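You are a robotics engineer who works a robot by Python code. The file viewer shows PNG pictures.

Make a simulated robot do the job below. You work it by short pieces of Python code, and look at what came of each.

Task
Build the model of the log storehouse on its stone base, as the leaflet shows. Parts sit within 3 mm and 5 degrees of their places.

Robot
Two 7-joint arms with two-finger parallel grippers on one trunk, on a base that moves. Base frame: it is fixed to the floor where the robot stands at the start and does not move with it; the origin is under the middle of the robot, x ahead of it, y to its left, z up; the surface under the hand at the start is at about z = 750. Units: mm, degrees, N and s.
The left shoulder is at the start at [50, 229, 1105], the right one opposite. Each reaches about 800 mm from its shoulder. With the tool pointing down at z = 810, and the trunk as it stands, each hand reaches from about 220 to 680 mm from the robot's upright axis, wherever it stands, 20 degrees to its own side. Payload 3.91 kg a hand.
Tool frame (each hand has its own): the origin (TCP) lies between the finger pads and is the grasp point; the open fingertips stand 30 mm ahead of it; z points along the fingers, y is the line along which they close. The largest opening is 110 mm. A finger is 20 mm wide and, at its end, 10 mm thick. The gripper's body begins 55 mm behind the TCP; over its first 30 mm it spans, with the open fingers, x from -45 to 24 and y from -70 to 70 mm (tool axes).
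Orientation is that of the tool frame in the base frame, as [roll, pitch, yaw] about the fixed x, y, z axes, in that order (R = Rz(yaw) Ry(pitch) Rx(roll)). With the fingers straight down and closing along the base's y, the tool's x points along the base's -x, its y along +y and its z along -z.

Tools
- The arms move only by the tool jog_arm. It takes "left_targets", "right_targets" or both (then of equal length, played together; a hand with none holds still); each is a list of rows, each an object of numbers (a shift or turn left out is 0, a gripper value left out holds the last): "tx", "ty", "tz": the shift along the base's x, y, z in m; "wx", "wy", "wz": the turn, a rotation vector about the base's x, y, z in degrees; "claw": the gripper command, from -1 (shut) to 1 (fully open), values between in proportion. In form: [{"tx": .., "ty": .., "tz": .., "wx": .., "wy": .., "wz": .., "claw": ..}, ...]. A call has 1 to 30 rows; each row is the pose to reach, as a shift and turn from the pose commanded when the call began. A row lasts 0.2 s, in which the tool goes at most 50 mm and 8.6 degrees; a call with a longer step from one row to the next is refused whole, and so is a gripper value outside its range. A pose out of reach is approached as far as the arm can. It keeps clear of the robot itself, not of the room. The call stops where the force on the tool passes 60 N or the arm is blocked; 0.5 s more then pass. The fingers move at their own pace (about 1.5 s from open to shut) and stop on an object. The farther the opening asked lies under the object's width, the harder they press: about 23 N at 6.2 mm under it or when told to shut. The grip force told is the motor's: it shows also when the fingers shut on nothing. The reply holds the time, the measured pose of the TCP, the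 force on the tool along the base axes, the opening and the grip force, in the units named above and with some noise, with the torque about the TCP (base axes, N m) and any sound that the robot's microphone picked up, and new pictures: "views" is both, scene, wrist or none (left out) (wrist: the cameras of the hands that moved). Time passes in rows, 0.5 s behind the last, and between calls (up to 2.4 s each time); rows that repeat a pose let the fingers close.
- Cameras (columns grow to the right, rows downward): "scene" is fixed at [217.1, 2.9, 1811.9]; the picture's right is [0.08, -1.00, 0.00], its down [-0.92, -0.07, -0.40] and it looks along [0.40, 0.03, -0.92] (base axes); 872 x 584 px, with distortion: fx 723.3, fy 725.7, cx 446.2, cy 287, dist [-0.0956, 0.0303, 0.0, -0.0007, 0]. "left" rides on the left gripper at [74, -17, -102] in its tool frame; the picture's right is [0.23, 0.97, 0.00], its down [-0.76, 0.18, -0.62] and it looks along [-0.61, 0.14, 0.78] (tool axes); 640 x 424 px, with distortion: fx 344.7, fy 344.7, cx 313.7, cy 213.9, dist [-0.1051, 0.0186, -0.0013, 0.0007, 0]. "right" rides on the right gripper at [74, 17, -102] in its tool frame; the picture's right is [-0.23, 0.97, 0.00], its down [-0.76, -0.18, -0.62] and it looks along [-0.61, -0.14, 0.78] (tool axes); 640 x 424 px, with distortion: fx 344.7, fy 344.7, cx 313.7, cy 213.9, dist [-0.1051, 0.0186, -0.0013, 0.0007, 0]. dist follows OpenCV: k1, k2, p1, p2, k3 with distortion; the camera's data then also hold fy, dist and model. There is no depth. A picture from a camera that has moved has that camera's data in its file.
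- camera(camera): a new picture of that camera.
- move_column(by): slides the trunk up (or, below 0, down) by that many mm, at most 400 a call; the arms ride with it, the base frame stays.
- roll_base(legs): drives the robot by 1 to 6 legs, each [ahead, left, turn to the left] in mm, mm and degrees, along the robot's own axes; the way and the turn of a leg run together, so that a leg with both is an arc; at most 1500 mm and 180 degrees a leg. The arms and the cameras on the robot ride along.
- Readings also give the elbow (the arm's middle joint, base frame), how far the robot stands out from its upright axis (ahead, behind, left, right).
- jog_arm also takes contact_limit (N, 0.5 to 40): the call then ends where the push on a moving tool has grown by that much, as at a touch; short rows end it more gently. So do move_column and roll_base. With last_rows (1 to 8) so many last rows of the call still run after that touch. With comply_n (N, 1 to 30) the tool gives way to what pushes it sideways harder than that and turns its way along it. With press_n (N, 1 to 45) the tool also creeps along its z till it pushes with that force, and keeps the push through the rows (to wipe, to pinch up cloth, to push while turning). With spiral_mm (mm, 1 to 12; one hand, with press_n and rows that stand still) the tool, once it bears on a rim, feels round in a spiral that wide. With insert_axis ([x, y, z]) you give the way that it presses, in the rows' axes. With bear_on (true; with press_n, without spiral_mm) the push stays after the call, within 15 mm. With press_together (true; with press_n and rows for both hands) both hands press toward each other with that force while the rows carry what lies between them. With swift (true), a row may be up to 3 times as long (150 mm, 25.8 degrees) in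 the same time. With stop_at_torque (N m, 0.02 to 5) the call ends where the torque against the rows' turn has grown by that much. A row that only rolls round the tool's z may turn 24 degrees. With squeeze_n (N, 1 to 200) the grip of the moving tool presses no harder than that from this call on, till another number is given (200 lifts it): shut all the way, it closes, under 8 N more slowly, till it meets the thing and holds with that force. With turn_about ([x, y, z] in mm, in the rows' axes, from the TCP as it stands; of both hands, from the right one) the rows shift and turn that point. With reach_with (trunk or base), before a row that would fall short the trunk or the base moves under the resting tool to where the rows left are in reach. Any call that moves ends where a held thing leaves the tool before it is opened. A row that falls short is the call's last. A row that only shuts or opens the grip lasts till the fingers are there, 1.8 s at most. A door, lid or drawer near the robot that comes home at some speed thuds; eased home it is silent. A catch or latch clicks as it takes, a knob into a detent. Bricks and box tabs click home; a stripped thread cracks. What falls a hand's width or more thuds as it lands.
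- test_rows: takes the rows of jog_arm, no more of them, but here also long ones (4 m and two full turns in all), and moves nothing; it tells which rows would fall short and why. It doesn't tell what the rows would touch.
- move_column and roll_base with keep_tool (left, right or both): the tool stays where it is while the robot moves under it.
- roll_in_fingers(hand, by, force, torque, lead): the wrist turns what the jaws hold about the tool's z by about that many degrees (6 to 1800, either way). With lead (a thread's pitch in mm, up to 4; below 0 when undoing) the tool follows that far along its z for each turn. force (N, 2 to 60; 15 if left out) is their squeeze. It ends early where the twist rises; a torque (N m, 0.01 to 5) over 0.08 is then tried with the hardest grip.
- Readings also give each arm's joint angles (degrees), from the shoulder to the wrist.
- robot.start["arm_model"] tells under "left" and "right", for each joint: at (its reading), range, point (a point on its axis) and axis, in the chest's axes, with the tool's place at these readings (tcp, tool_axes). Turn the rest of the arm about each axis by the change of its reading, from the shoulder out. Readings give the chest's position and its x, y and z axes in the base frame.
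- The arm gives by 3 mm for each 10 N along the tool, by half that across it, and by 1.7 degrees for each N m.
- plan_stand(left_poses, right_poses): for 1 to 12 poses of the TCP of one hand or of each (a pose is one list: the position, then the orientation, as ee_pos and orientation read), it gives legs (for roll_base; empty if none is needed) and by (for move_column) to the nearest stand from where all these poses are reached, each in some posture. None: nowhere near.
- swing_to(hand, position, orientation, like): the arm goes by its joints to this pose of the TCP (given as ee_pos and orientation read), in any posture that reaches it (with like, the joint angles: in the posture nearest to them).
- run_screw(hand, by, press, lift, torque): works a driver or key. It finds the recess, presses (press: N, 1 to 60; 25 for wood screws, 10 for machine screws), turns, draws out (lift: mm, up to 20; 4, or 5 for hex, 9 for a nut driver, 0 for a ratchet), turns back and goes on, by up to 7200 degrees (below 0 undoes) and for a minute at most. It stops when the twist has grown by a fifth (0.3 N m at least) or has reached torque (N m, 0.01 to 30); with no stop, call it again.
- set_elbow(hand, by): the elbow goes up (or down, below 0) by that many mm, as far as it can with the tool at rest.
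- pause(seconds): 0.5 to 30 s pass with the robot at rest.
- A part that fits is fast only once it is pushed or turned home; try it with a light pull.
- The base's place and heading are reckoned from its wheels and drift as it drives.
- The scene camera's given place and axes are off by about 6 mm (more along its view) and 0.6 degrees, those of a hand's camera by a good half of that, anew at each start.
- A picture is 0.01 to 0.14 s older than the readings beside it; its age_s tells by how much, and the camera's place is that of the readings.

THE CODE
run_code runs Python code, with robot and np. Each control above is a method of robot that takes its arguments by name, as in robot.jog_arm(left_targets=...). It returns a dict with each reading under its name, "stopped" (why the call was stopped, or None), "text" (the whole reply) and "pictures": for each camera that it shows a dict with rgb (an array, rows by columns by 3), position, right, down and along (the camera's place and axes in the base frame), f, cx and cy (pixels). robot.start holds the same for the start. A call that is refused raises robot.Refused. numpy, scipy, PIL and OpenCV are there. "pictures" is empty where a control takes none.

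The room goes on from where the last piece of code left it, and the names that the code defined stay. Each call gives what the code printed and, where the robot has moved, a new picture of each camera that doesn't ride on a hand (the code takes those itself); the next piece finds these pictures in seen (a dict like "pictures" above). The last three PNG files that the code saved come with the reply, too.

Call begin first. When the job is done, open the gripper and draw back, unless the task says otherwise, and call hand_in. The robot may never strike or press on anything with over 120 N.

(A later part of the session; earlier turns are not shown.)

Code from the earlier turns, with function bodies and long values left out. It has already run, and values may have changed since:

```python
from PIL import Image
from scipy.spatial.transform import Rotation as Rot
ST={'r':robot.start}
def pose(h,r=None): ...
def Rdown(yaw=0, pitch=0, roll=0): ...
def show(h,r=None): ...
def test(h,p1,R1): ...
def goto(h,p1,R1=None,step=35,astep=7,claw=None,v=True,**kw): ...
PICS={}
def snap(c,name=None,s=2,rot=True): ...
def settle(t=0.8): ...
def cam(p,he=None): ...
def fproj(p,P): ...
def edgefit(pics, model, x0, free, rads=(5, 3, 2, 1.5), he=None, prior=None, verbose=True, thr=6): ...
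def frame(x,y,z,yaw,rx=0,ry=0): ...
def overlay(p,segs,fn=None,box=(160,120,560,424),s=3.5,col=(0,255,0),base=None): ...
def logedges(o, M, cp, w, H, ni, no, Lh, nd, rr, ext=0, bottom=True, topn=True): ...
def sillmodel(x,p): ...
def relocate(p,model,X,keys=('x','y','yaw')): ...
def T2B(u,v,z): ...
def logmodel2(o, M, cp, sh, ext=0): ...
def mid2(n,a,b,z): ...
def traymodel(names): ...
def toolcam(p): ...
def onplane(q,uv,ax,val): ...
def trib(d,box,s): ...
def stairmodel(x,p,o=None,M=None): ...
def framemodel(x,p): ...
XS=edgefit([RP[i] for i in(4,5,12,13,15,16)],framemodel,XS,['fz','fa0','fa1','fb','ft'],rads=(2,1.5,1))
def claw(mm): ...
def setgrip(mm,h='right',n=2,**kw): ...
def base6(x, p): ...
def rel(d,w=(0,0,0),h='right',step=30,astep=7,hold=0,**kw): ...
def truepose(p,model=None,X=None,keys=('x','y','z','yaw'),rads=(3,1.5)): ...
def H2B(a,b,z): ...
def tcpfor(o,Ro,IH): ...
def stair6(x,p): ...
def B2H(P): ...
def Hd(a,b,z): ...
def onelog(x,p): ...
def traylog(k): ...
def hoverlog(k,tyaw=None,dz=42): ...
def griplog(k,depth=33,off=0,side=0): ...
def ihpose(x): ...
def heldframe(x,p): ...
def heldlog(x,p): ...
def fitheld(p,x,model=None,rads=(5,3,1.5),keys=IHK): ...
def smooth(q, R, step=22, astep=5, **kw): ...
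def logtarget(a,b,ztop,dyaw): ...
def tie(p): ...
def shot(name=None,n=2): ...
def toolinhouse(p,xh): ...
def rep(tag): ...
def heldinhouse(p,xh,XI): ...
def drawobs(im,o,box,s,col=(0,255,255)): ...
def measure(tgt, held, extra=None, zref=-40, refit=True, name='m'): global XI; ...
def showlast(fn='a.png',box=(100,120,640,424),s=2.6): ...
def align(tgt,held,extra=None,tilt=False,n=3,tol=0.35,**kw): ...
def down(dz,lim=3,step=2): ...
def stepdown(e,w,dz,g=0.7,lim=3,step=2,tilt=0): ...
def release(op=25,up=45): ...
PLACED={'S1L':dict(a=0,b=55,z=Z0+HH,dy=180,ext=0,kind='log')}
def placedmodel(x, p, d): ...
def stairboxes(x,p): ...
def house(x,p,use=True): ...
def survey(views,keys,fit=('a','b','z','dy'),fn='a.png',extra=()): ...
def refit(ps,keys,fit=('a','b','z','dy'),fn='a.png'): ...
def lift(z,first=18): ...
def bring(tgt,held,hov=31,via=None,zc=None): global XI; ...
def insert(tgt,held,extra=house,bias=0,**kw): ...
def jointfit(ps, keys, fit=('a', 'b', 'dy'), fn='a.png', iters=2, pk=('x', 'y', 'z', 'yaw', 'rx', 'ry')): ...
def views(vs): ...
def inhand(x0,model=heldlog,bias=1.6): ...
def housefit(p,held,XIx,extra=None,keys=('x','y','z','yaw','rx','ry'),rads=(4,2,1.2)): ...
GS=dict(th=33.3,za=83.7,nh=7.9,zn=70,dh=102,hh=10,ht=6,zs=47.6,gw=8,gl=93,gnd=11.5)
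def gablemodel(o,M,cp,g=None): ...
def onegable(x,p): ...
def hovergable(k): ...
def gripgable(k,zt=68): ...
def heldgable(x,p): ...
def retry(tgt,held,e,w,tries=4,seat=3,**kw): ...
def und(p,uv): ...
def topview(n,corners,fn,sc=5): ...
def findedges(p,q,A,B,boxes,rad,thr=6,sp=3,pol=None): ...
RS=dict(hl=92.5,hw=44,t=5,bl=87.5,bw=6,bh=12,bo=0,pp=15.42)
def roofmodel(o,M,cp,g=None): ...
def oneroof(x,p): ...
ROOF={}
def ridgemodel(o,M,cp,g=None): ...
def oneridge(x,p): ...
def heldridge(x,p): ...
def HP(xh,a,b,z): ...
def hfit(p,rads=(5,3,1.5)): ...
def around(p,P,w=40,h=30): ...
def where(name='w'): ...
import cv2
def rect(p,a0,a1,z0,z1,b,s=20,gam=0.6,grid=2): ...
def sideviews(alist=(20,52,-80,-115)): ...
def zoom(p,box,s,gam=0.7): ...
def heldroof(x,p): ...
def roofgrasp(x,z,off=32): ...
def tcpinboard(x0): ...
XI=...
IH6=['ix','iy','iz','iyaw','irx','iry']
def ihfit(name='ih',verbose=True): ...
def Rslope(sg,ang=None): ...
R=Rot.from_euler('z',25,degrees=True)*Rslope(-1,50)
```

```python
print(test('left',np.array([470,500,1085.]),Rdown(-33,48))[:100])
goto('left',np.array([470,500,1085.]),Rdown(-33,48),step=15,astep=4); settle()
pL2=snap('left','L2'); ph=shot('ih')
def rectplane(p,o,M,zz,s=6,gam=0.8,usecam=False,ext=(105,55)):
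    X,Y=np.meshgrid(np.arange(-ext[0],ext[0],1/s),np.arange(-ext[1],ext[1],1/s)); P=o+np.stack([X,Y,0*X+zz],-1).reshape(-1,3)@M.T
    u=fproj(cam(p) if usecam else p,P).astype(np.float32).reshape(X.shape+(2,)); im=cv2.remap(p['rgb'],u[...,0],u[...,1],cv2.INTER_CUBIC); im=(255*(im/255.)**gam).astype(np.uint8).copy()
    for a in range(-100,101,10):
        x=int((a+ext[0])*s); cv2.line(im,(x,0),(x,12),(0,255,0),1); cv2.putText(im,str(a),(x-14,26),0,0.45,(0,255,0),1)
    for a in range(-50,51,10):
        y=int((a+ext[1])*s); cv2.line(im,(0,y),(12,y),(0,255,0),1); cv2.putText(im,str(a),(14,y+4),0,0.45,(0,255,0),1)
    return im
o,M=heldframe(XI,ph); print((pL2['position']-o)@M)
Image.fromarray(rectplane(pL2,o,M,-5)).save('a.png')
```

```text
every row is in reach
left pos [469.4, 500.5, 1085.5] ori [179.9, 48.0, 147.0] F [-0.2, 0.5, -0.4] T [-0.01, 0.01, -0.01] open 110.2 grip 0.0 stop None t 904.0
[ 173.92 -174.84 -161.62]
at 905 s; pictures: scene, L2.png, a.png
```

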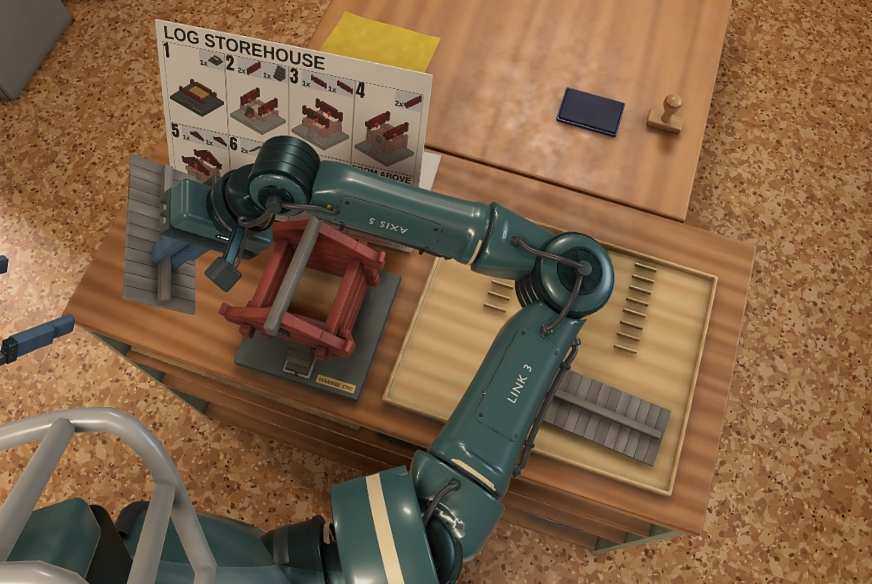

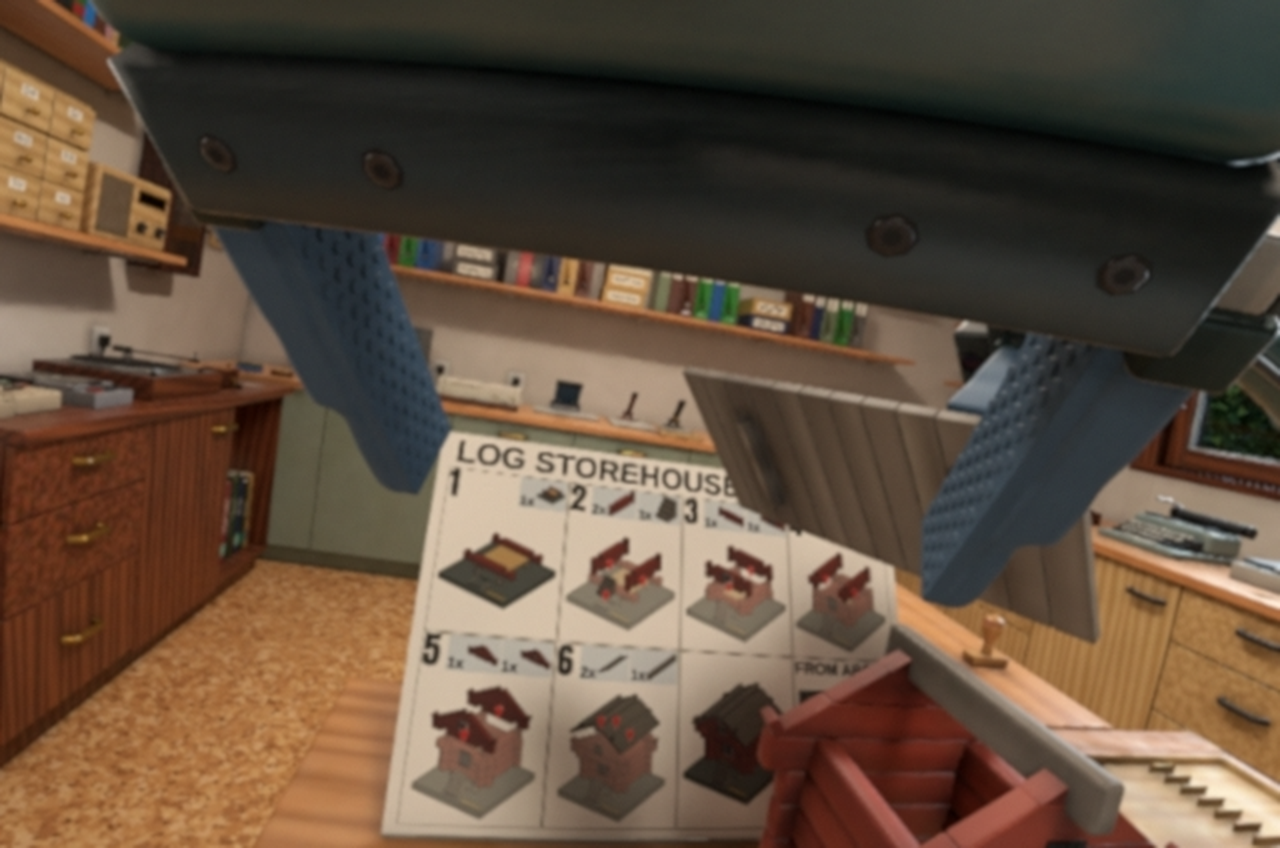

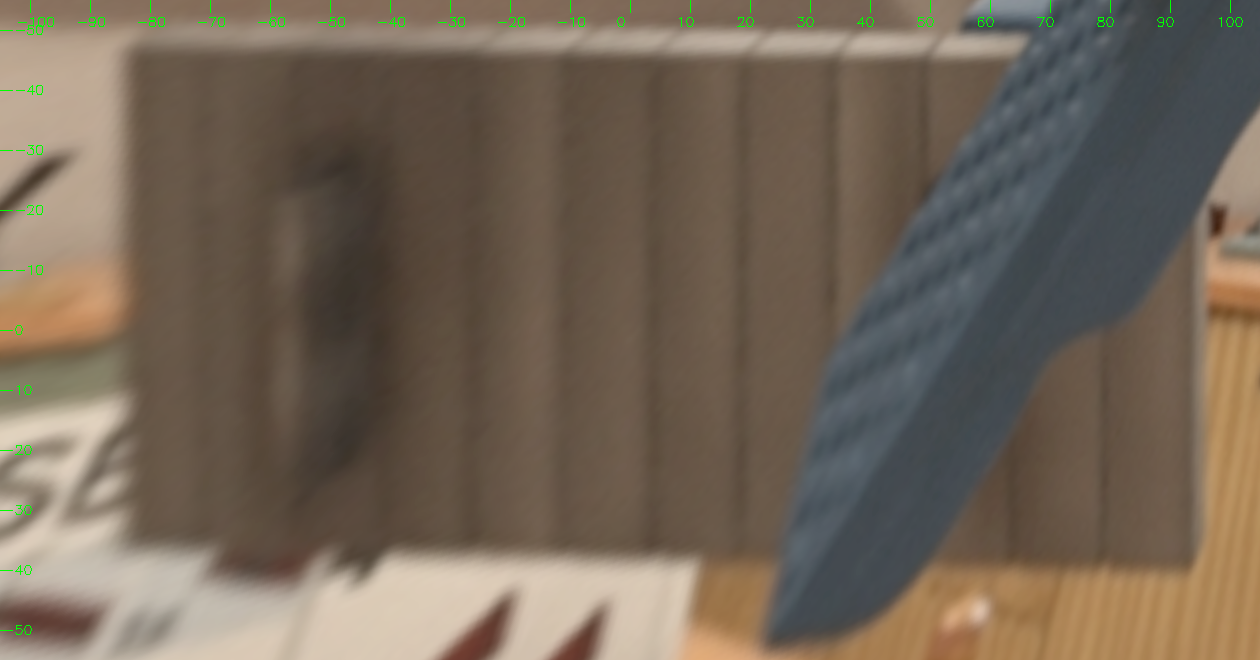

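```python
goto('left',np.array([250,654,1030.]),Rdown(19.8,0),step=30,astep=7)
def slopeframe(sg):
    th=np.radians(GS['th']); A=Hd(1,0,0); S=Hd(0,sg*np.cos(th),-np.sin(th)); N=Hd(0,sg*np.sin(th),np.cos(th)); return np.array([A,S,N])
def rooftarget(sg,a,d=57.0):
    F=slopeframe(sg); o=H2B(a,0.8,864.6+GS['za'])+d*F[1]+RS['t']*F[2]
    return o,Rot.from_rotvec(Hd(-sg*GS['th'],0,0),degrees=True)*Rot.from_euler('z',XS['yaw']+180,degrees=True)
def measureR(sg,a,refit=True,d=57.0):
    global XI
    p=shot('m')
    if refit: XI=edgefit([p],heldroof,XI,IH6,rads=(2,1.2),prior={'iz':0.3,'irx':0.3,'iry':0.5},verbose=False); print('  IH',np.array([XI[k] for k in IH6]),np.median(np.abs(edgefit.rs[0])).round(2))
    xh,m=housefit(p,heldroof,XI,house); o,Ro=heldinhouse(p,xh,XI); ot,Rt=rooftarget(sg,a,d); F=slopeframe(sg)
    e=F@(o-ot); w=F@(Ro*Rt.inv()).as_rotvec(degrees=True); o2,M2=heldframe(XI,p)
    print('  err a,slope,normal',e,'rot',w,'| by arm alone',F@(o2-ot))
    measure.last=(p,xh,m,heldroof); measure.c=o-toolinhouse(p,xh)[0]; return e,w
def stepR(sg,e,w,dn,g=0.8,lim=3,step=1.5,gw=None):
    F=slopeframe(sg); ww=-(g if gw is None else gw)*w@F; d=np.array([-g*e[0],-g*e[1],-dn])@F+measure.c-Rot.from_rotvec(ww,degrees=True).apply(measure.c)
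    r=rel(d,ww,step=step,astep=0.5,contact_limit=lim); st=r['stopped']; settle(); r=ST['r']
    print('down',round(dn,1),'STOP '+st[:50] if st else 'free','F',(F@np.array(r['right_mean force'])).round(2),'T',(F@np.array(r['right_torque'])).round(2),'open',r['right_opening']); return st
sg=-1; aT=-12.3; ot,Rt=rooftarget(sg,aT); F=slopeframe(sg)
q,R=tcpfor(ot+35*F[2],Rt,ihpose(XI)); print(B2H(q))
qh=q+[0,0,1085-q[2]]; print(test('right',qh,R)[:100]); smooth(qh,R,step=20,astep=5); print(test('right',q,R)[:100]); smooth(q,R,step=10)
e,w=measureR(sg,aT); showlast(box=(0,110,640,424),s=2.2)
```

```text
left pos [251.9, 653.7, 1031.0] ori [-179.7, 0.1, -160.1] F [-0.3, 0.9, -0.2] T [-0.01, -0.01, 0.03] open 110.2 grip 0.1 stop None t 907.4
[-44.9  -87.47 976.69]
every row is in reach
every row is in reach
  IH [-32.42   0.88  32.09  -0.65   0.88  -0.23] 0.18
house d [ 0.1  -1.39  0.97 -0.26 -0.61  0.02] n 144 med 0.15
  err a,slope,normal [ 1.74  2.83 33.86] rot [ 0.05 -0.22 -0.18] | by arm alone [ 1.87  1.63 35.13]
at 915 s; pictures: scene, a.png
```

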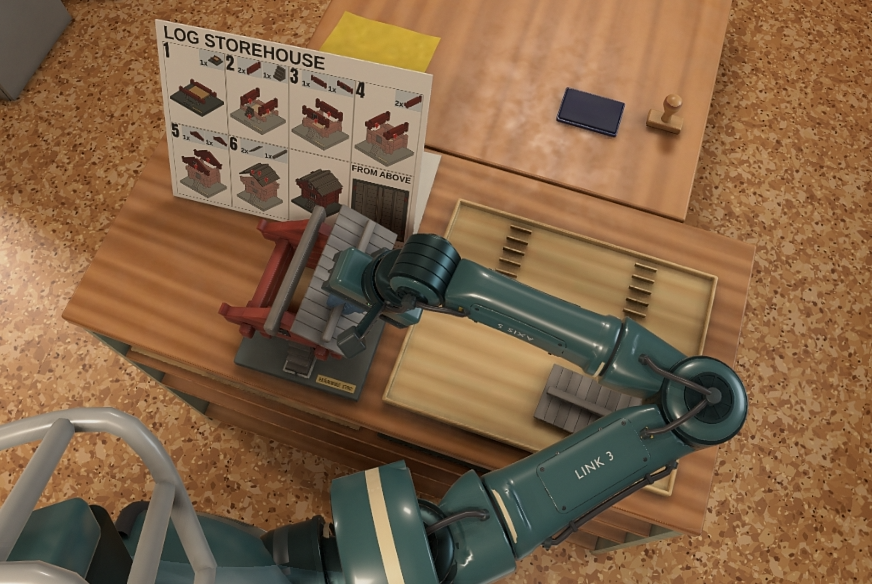

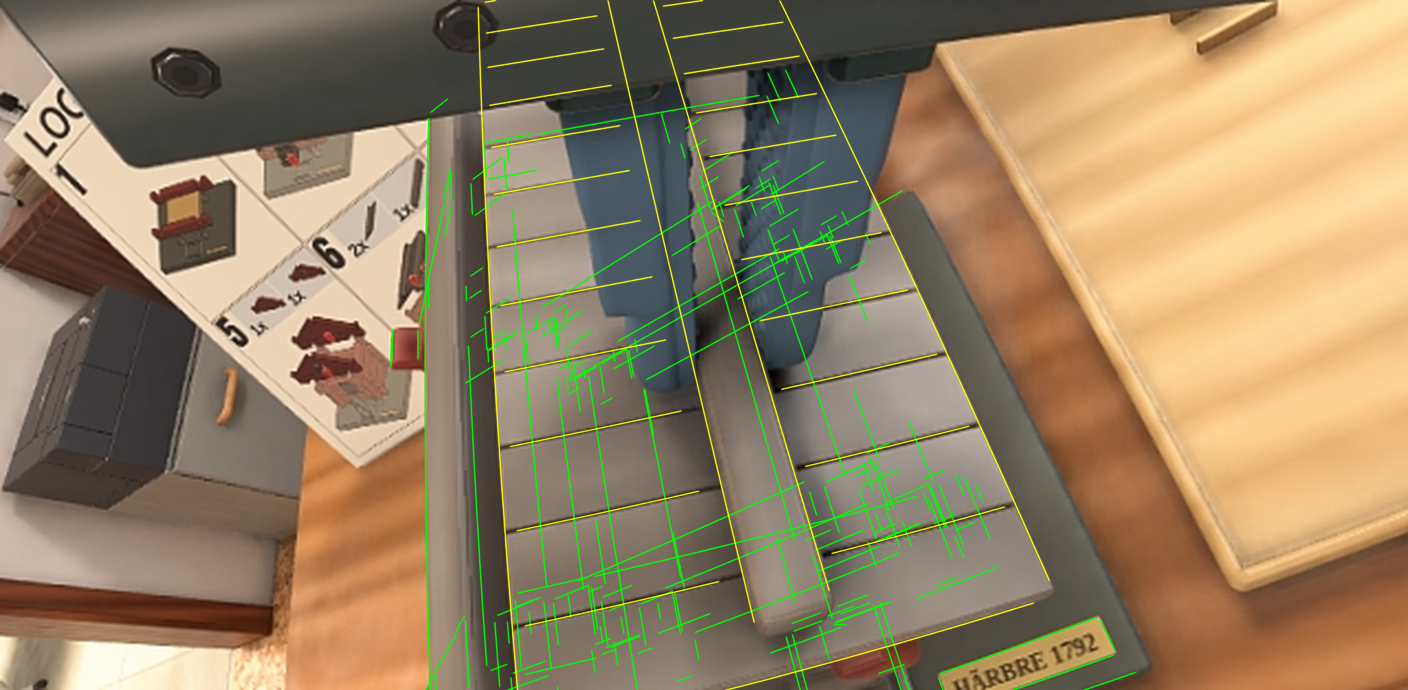

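```python
D=56.4
e,w=measureR(sg,aT,d=D); st=stepR(sg,e,w,e[2]-22,g=0.9,step=2)
e,w=measureR(sg,aT,d=D); st=st or stepR(sg,e,w,e[2]-13,g=0.7)
e,w=measureR(sg,aT,d=D); showlast(box=(0,110,640,424),s=2.2)
```

```text
IH [-32.42   0.87  32.08  -0.65   0.87  -0.23] 0.18
house d [ 0.1  -1.39  0.96 -0.26 -0.62  0.02] n 144 med 0.15
  err a,slope,normal [ 1.73  3.44 33.88] rot [ 0.06 -0.22 -0.18] | by arm alone [ 1.87  2.23 35.14]
down 11.9 free F [-0.13  0.39 -0.45] T [-0.01 -0.02 -0.05] open 10.8
  IH [-32.38   0.86  32.05  -0.65   0.84  -0.28] 0.19
house d [ 0.28 -1.33  1.28 -0.34 -0.59 -0.  ] n 159 med 0.14
  err a,slope,normal [ 0.4  -0.07 22.52] rot [0.13 0.05 0.16] | by arm alone [ 0.62 -1.33 23.96]
down 9.5 free F [ 0.15  0.31 -0.35] T [-0.   -0.05 -0.01] open 10.8
  IH [-32.41   0.87  32.07  -0.65   0.85  -0.24] 0.2
house d [-0.19 -0.67  2.32 -0.18 -0.2   0.02] n 166 med 0.14
  err a,slope,normal [ 0.22 -1.2  12.34] rot [-0.16  0.13  0.06] | by arm alone [ 0.05 -2.41 14.55]
at 921 s; pictures: scene, a.png
```

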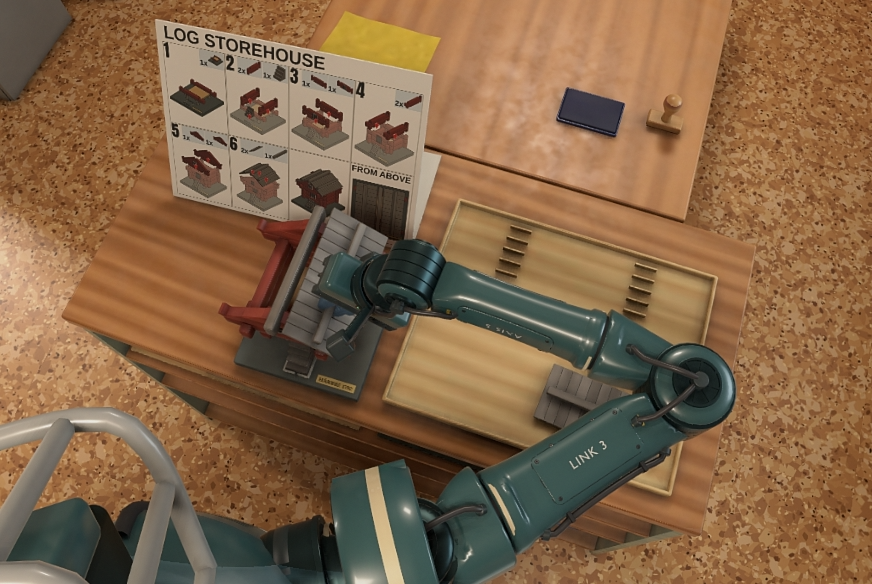

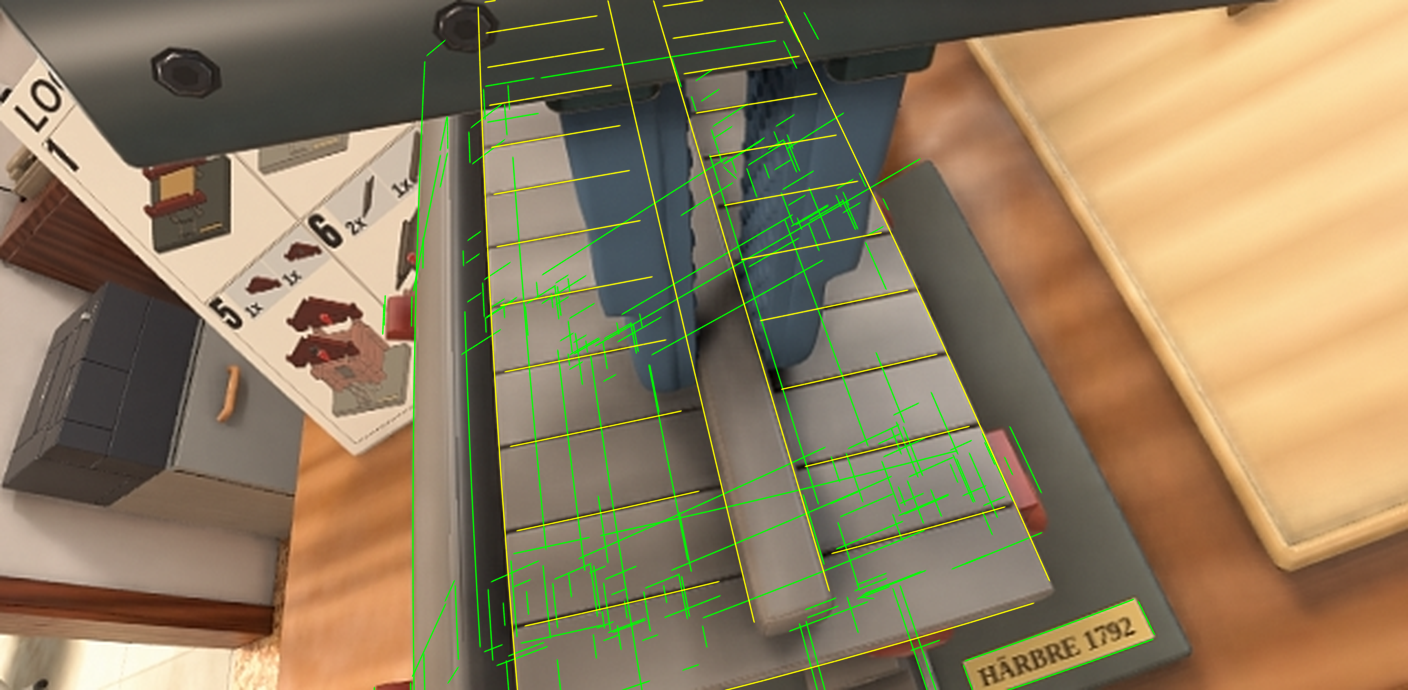

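```python
st=stepR(sg,e*[1,0.4,1],w,7.5,g=0.7,step=1.2,lim=2.5)
e,w=measureR(sg,aT,d=D); showlast(box=(0,110,640,424),s=2.2); Image.fromarray(zoom(PICS['m'],(380,250,520,400),6)).save('b.png')
```

```text
down 7.5 free F [ 0.18 -0.1  -0.52] T [ 0.04 -0.07 -0.03] open 10.8
  IH [-32.42   0.87  32.06  -0.64   0.87  -0.25] 0.18
house d [ 0.41 -0.56  0.85 -0.16 -0.7  -0.01] n 181 med 0.13
  err a,slope,normal [ 0.1  -0.2   6.39] rot [0.25 0.15 0.02] | by arm alone [ 0.46 -1.96  7.  ]
at 923 s; pictures: scene, a.png, b.png
```

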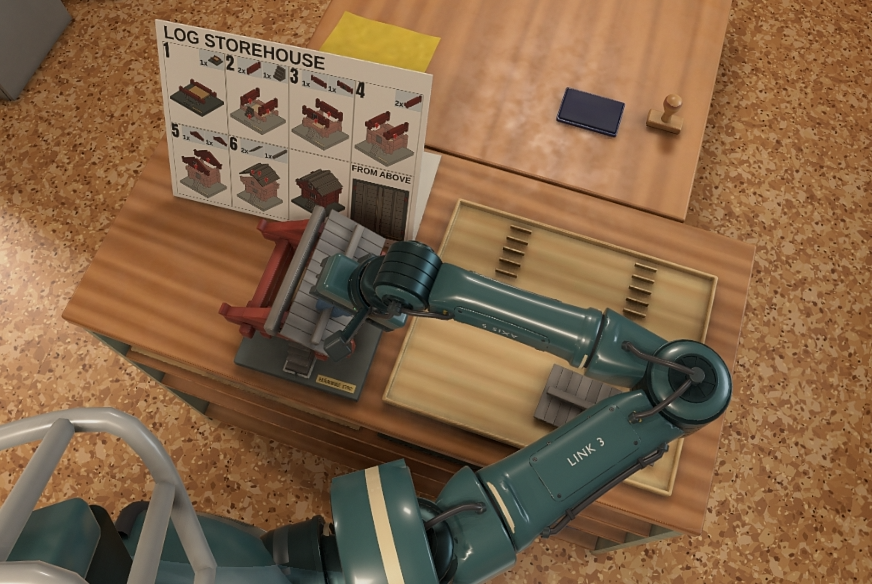

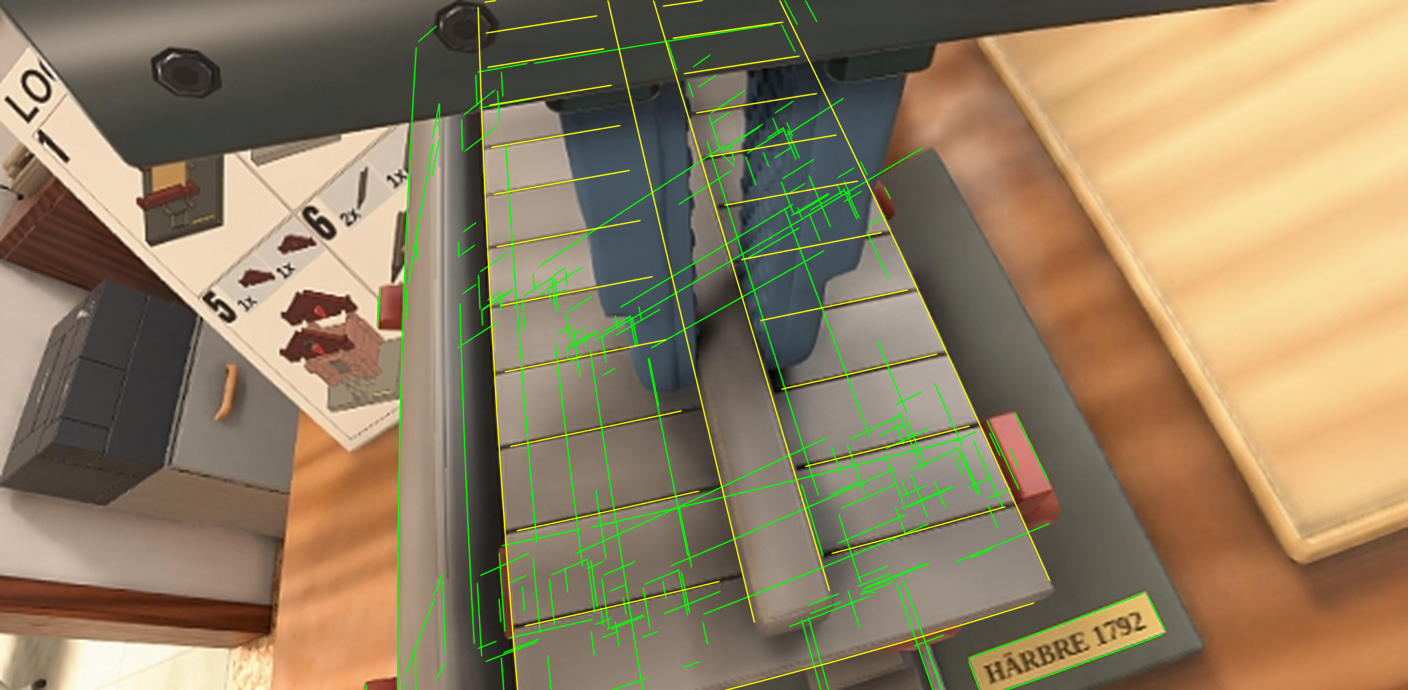

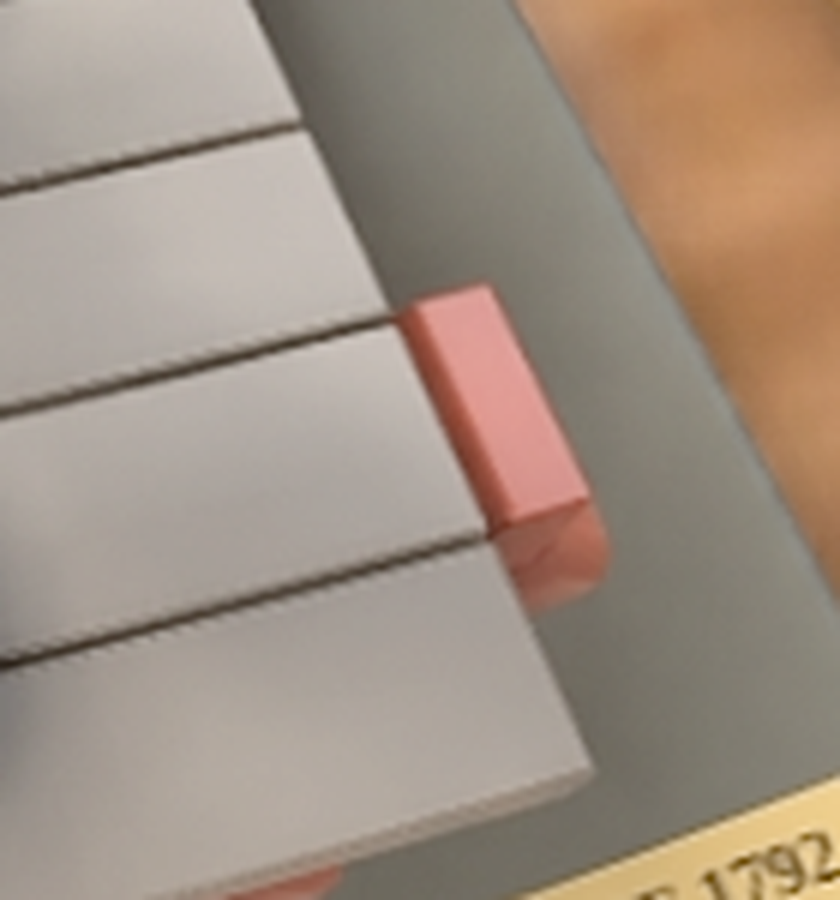

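```python
st=stepR(sg,e-[0,0.5,0],w,e[2]+4,g=0.6,step=0.9,lim=2.5)
e,w=measureR(sg,aT,d=D); showlast(box=(0,110,640,424),s=2.2); Image.fromarray(zoom(PICS['m'],(380,250,520,400),6)).save('b.png')
```

```text
down 10.4 STOP stopped in row 8 (right hand): the force on the to F [ 0.38 -0.34  0.28] T [ 0.02 -0.05 -0.04] open 10.8
  IH [-32.4    0.84  32.09  -0.65   0.89  -0.26] 0.19
house d [-0.24 -0.28  0.77 -0.18 -0.54  0.06] n 193 med 0.14
  err a,slope,normal [-0.77 -0.5   1.58] rot [0.08 0.09 0.05] | by arm alone [-0.97 -1.91  2.15]
at 926 s; pictures: scene, a.png, b.png
```

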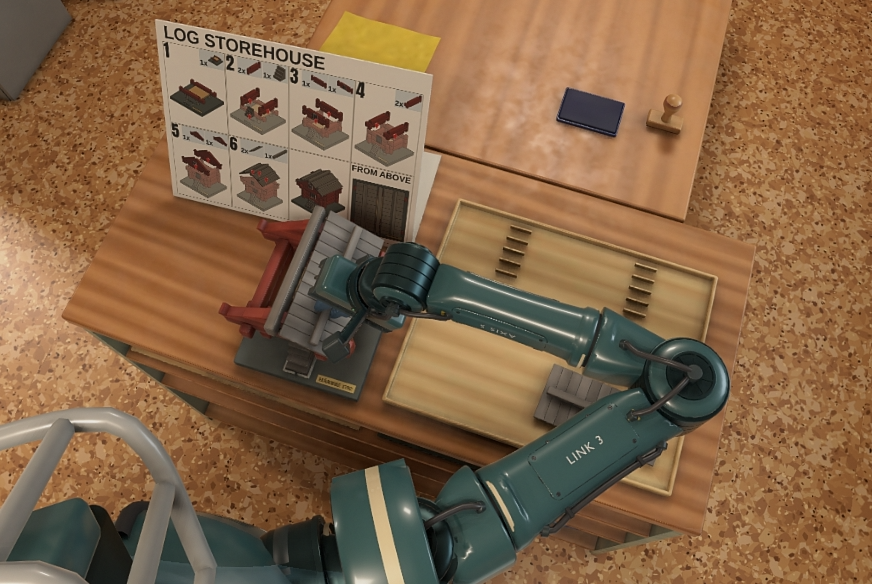

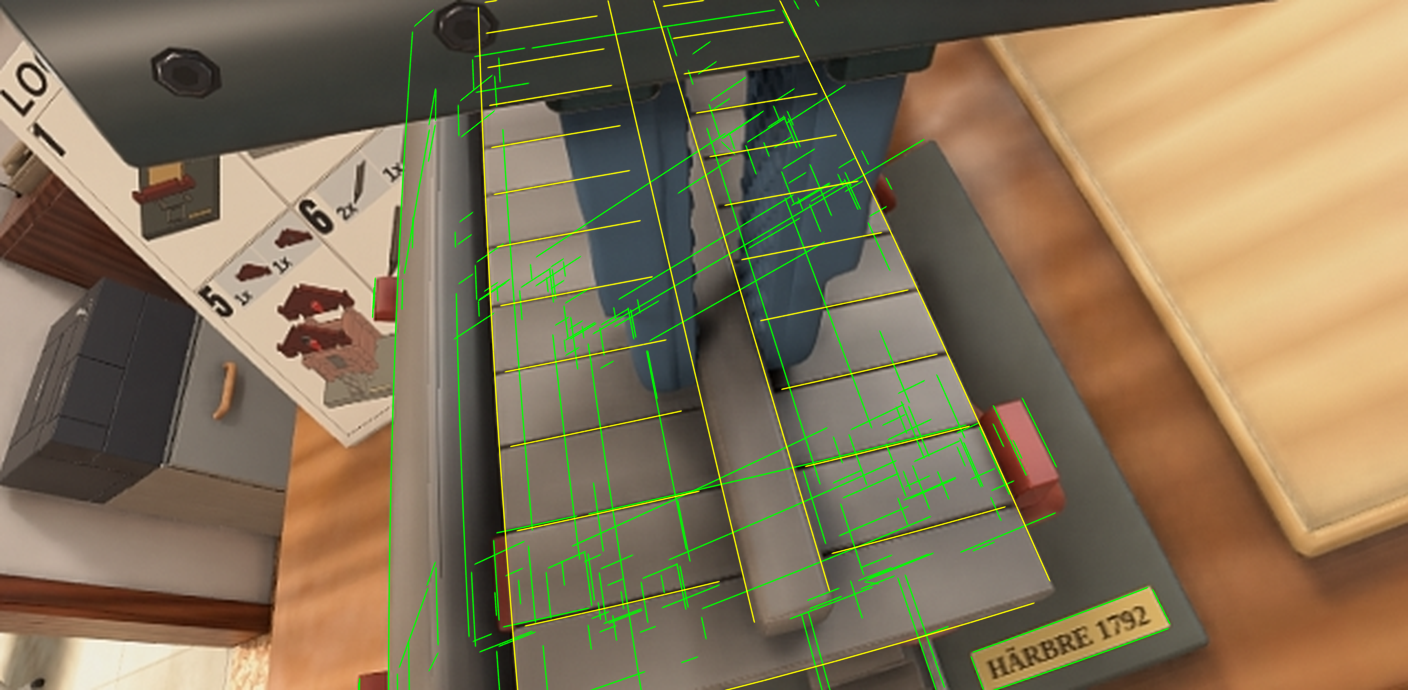

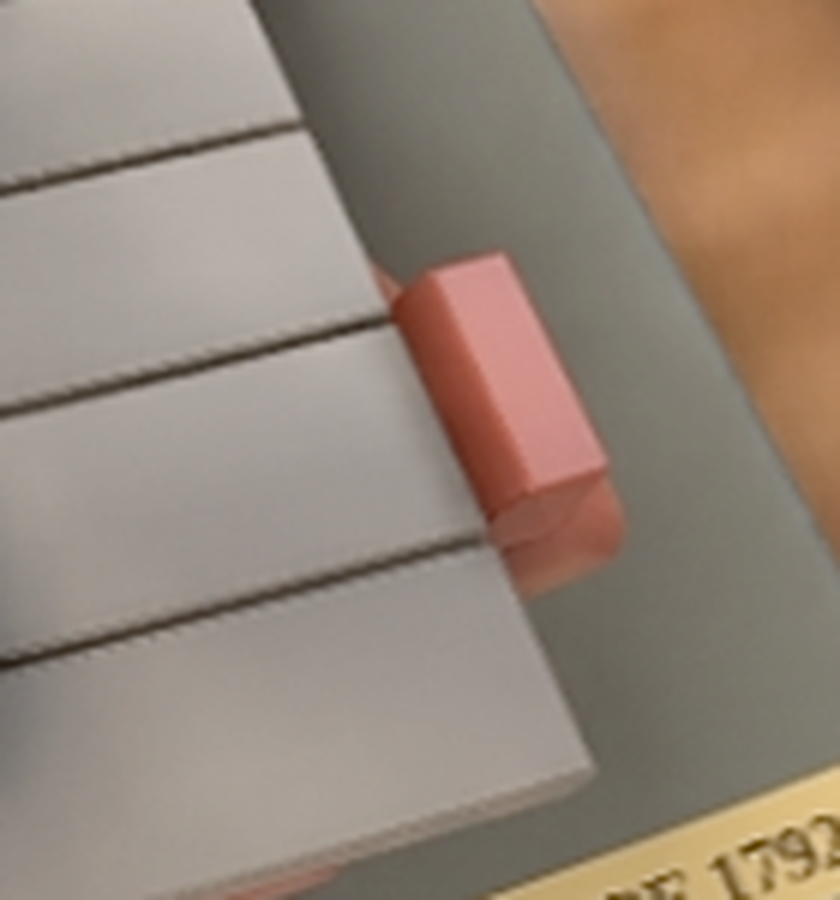

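```python
F=slopeframe(sg)
setgrip(16,n=3); setgrip(24,n=2); settle(0.5)
r=rel(45*F[2],step=6,contact_limit=3); print(r['stopped']); settle(); p=shot('r1')
def roofplaced(sg,a,d,n=0):
    ot,Rt=rooftarget(sg,a,d); h=B2H(ot+n*slopeframe(sg)[2]); return dict(a=h[0],b=h[1],z=h[2],dy=180,rx=sg*GS['th'],ry=0,kind='roof',ok=False)
def rooferr(k,sg):
    d=PLACED[k]; ot,Rt=rooftarget(sg,-12.5,56); F=slopeframe(sg); Ro=Rot.from_euler('z',XS['yaw'],degrees=True)*Rot.from_matrix(frame(0,0,0,d['dy'],d['rx'],d['ry'])[1])
    print(k,'err a,slope,normal',F@(H2B(d['a'],d['b'],d['z'])-ot),'rot',F@(Ro*Rt.inv()).as_rotvec(degrees=True))
PLACED['RR']=roofplaced(sg,-13,56.5,1); rooferr('RR',sg)
P,R=pose('right'); smooth(H2B(-60,-60,1060),Rdown(XS['yaw']),step=20,astep=5); setgrip(100)
ps=[p]+views([(0,0,-70,-20,1060),(0,30,-160,-30,985)])
qs=jointfit(ps,['RR'],fit=('a','b','z','dy','rx','ry'),fn='c.png'); rooferr('RR',sg); Image.fromarray(zoom(ps[2],(160,130,480,380),4)).save('b.png')
```

```text
None
RR err a,slope,normal [-0.5  0.5  1. ] rot [ 0.  0. -0.]
RR {'a': -11.95, 'b': -49.59, 'z': 921.81, 'dy': 179.92, 'rx': -33.1, 'ry': 0.15}
n [233, 262, 199] med [0.41, 0.19, 0.18]
view [-0.16 -0.91  1.78 -0.39 -0.64 -0.19] 0.27
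view [ 0.4  -1.47  0.1  -0.15 -0.51 -0.43] 0.28
view [ 0.62 -0.52  0.31 -0.29 -0.14  0.  ] 0.27
RR err a,slope,normal [0.55 0.54 0.59] rot [-0.06  0.17  0.01]
at 940 s; pictures: scene, c.png, b.png
```

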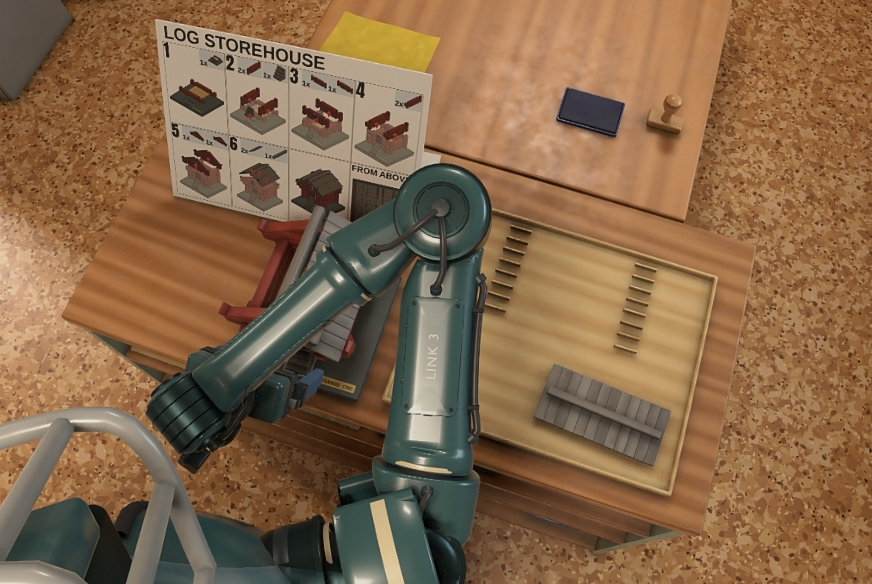

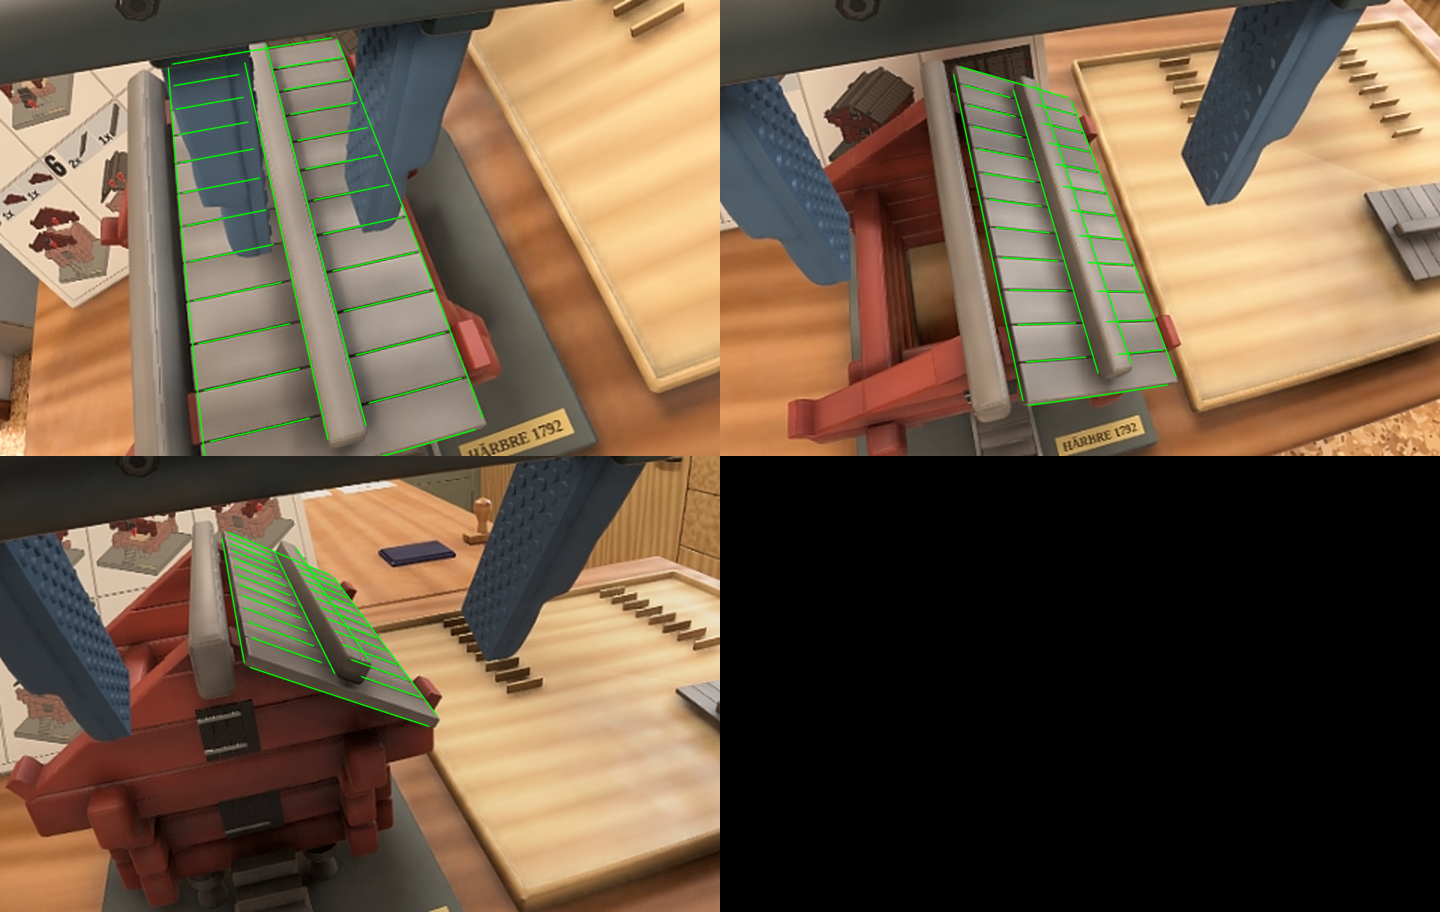

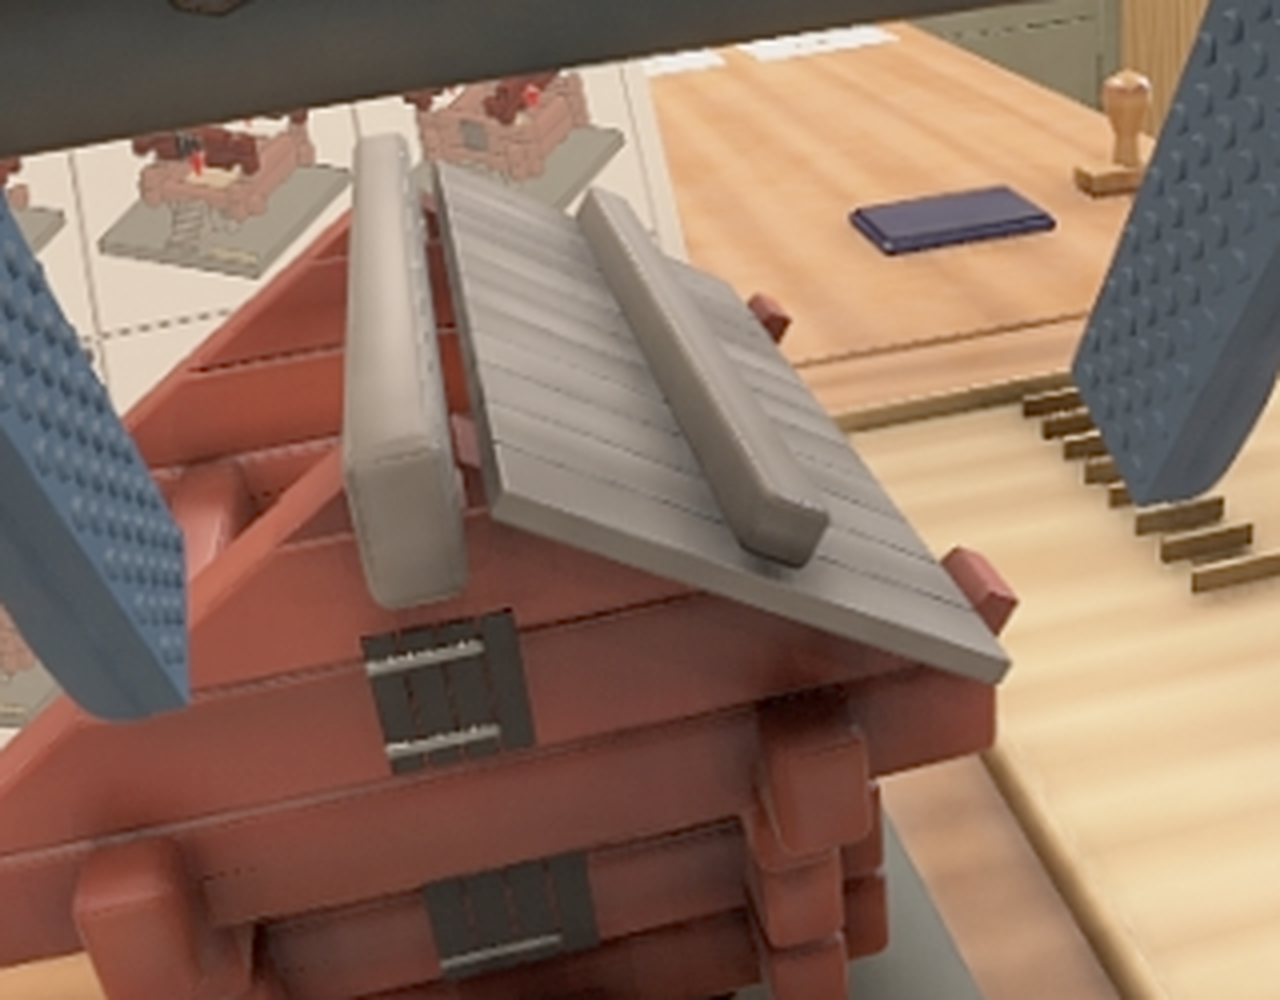

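```python
smooth(H2B(-140,-40,1060),Rdown(XS['yaw']),step=22,astep=6); setgrip(26)
xB=dict(ROOF['B']); xB['z']=766.8
q,R=roofgrasp(xB,1040); print(test('right',q,R)[:200]); smooth(q,R,step=35,astep=8)
q,R=roofgrasp(xB,870); smooth(q,R,step=22); p,xB,t,w,M=tcpinboard(xB)
overlay(p,oneroof(xB,p)[0],'b.png',box=(100,120,640,424),s=2.4)
q,R=roofgrasp(xB,822); smooth(q,R,step=12); p,xB,t,w,M=tcpinboard(xB)
overlay(p,oneroof(xB,p)[0],'a.png',box=(100,120,640,424),s=2.4)
```

```text
every row is in reach
tcp in board [ 31.08  -0.89 100.38] [-0.13 -0.17 -0.24] z 768.83 med 0.2
tcp in board [31.86 -1.28 53.85] [ 0.35 -0.13  0.07] z 767.61 med 0.18
at 955 s; pictures: scene, b.png, a.png
```

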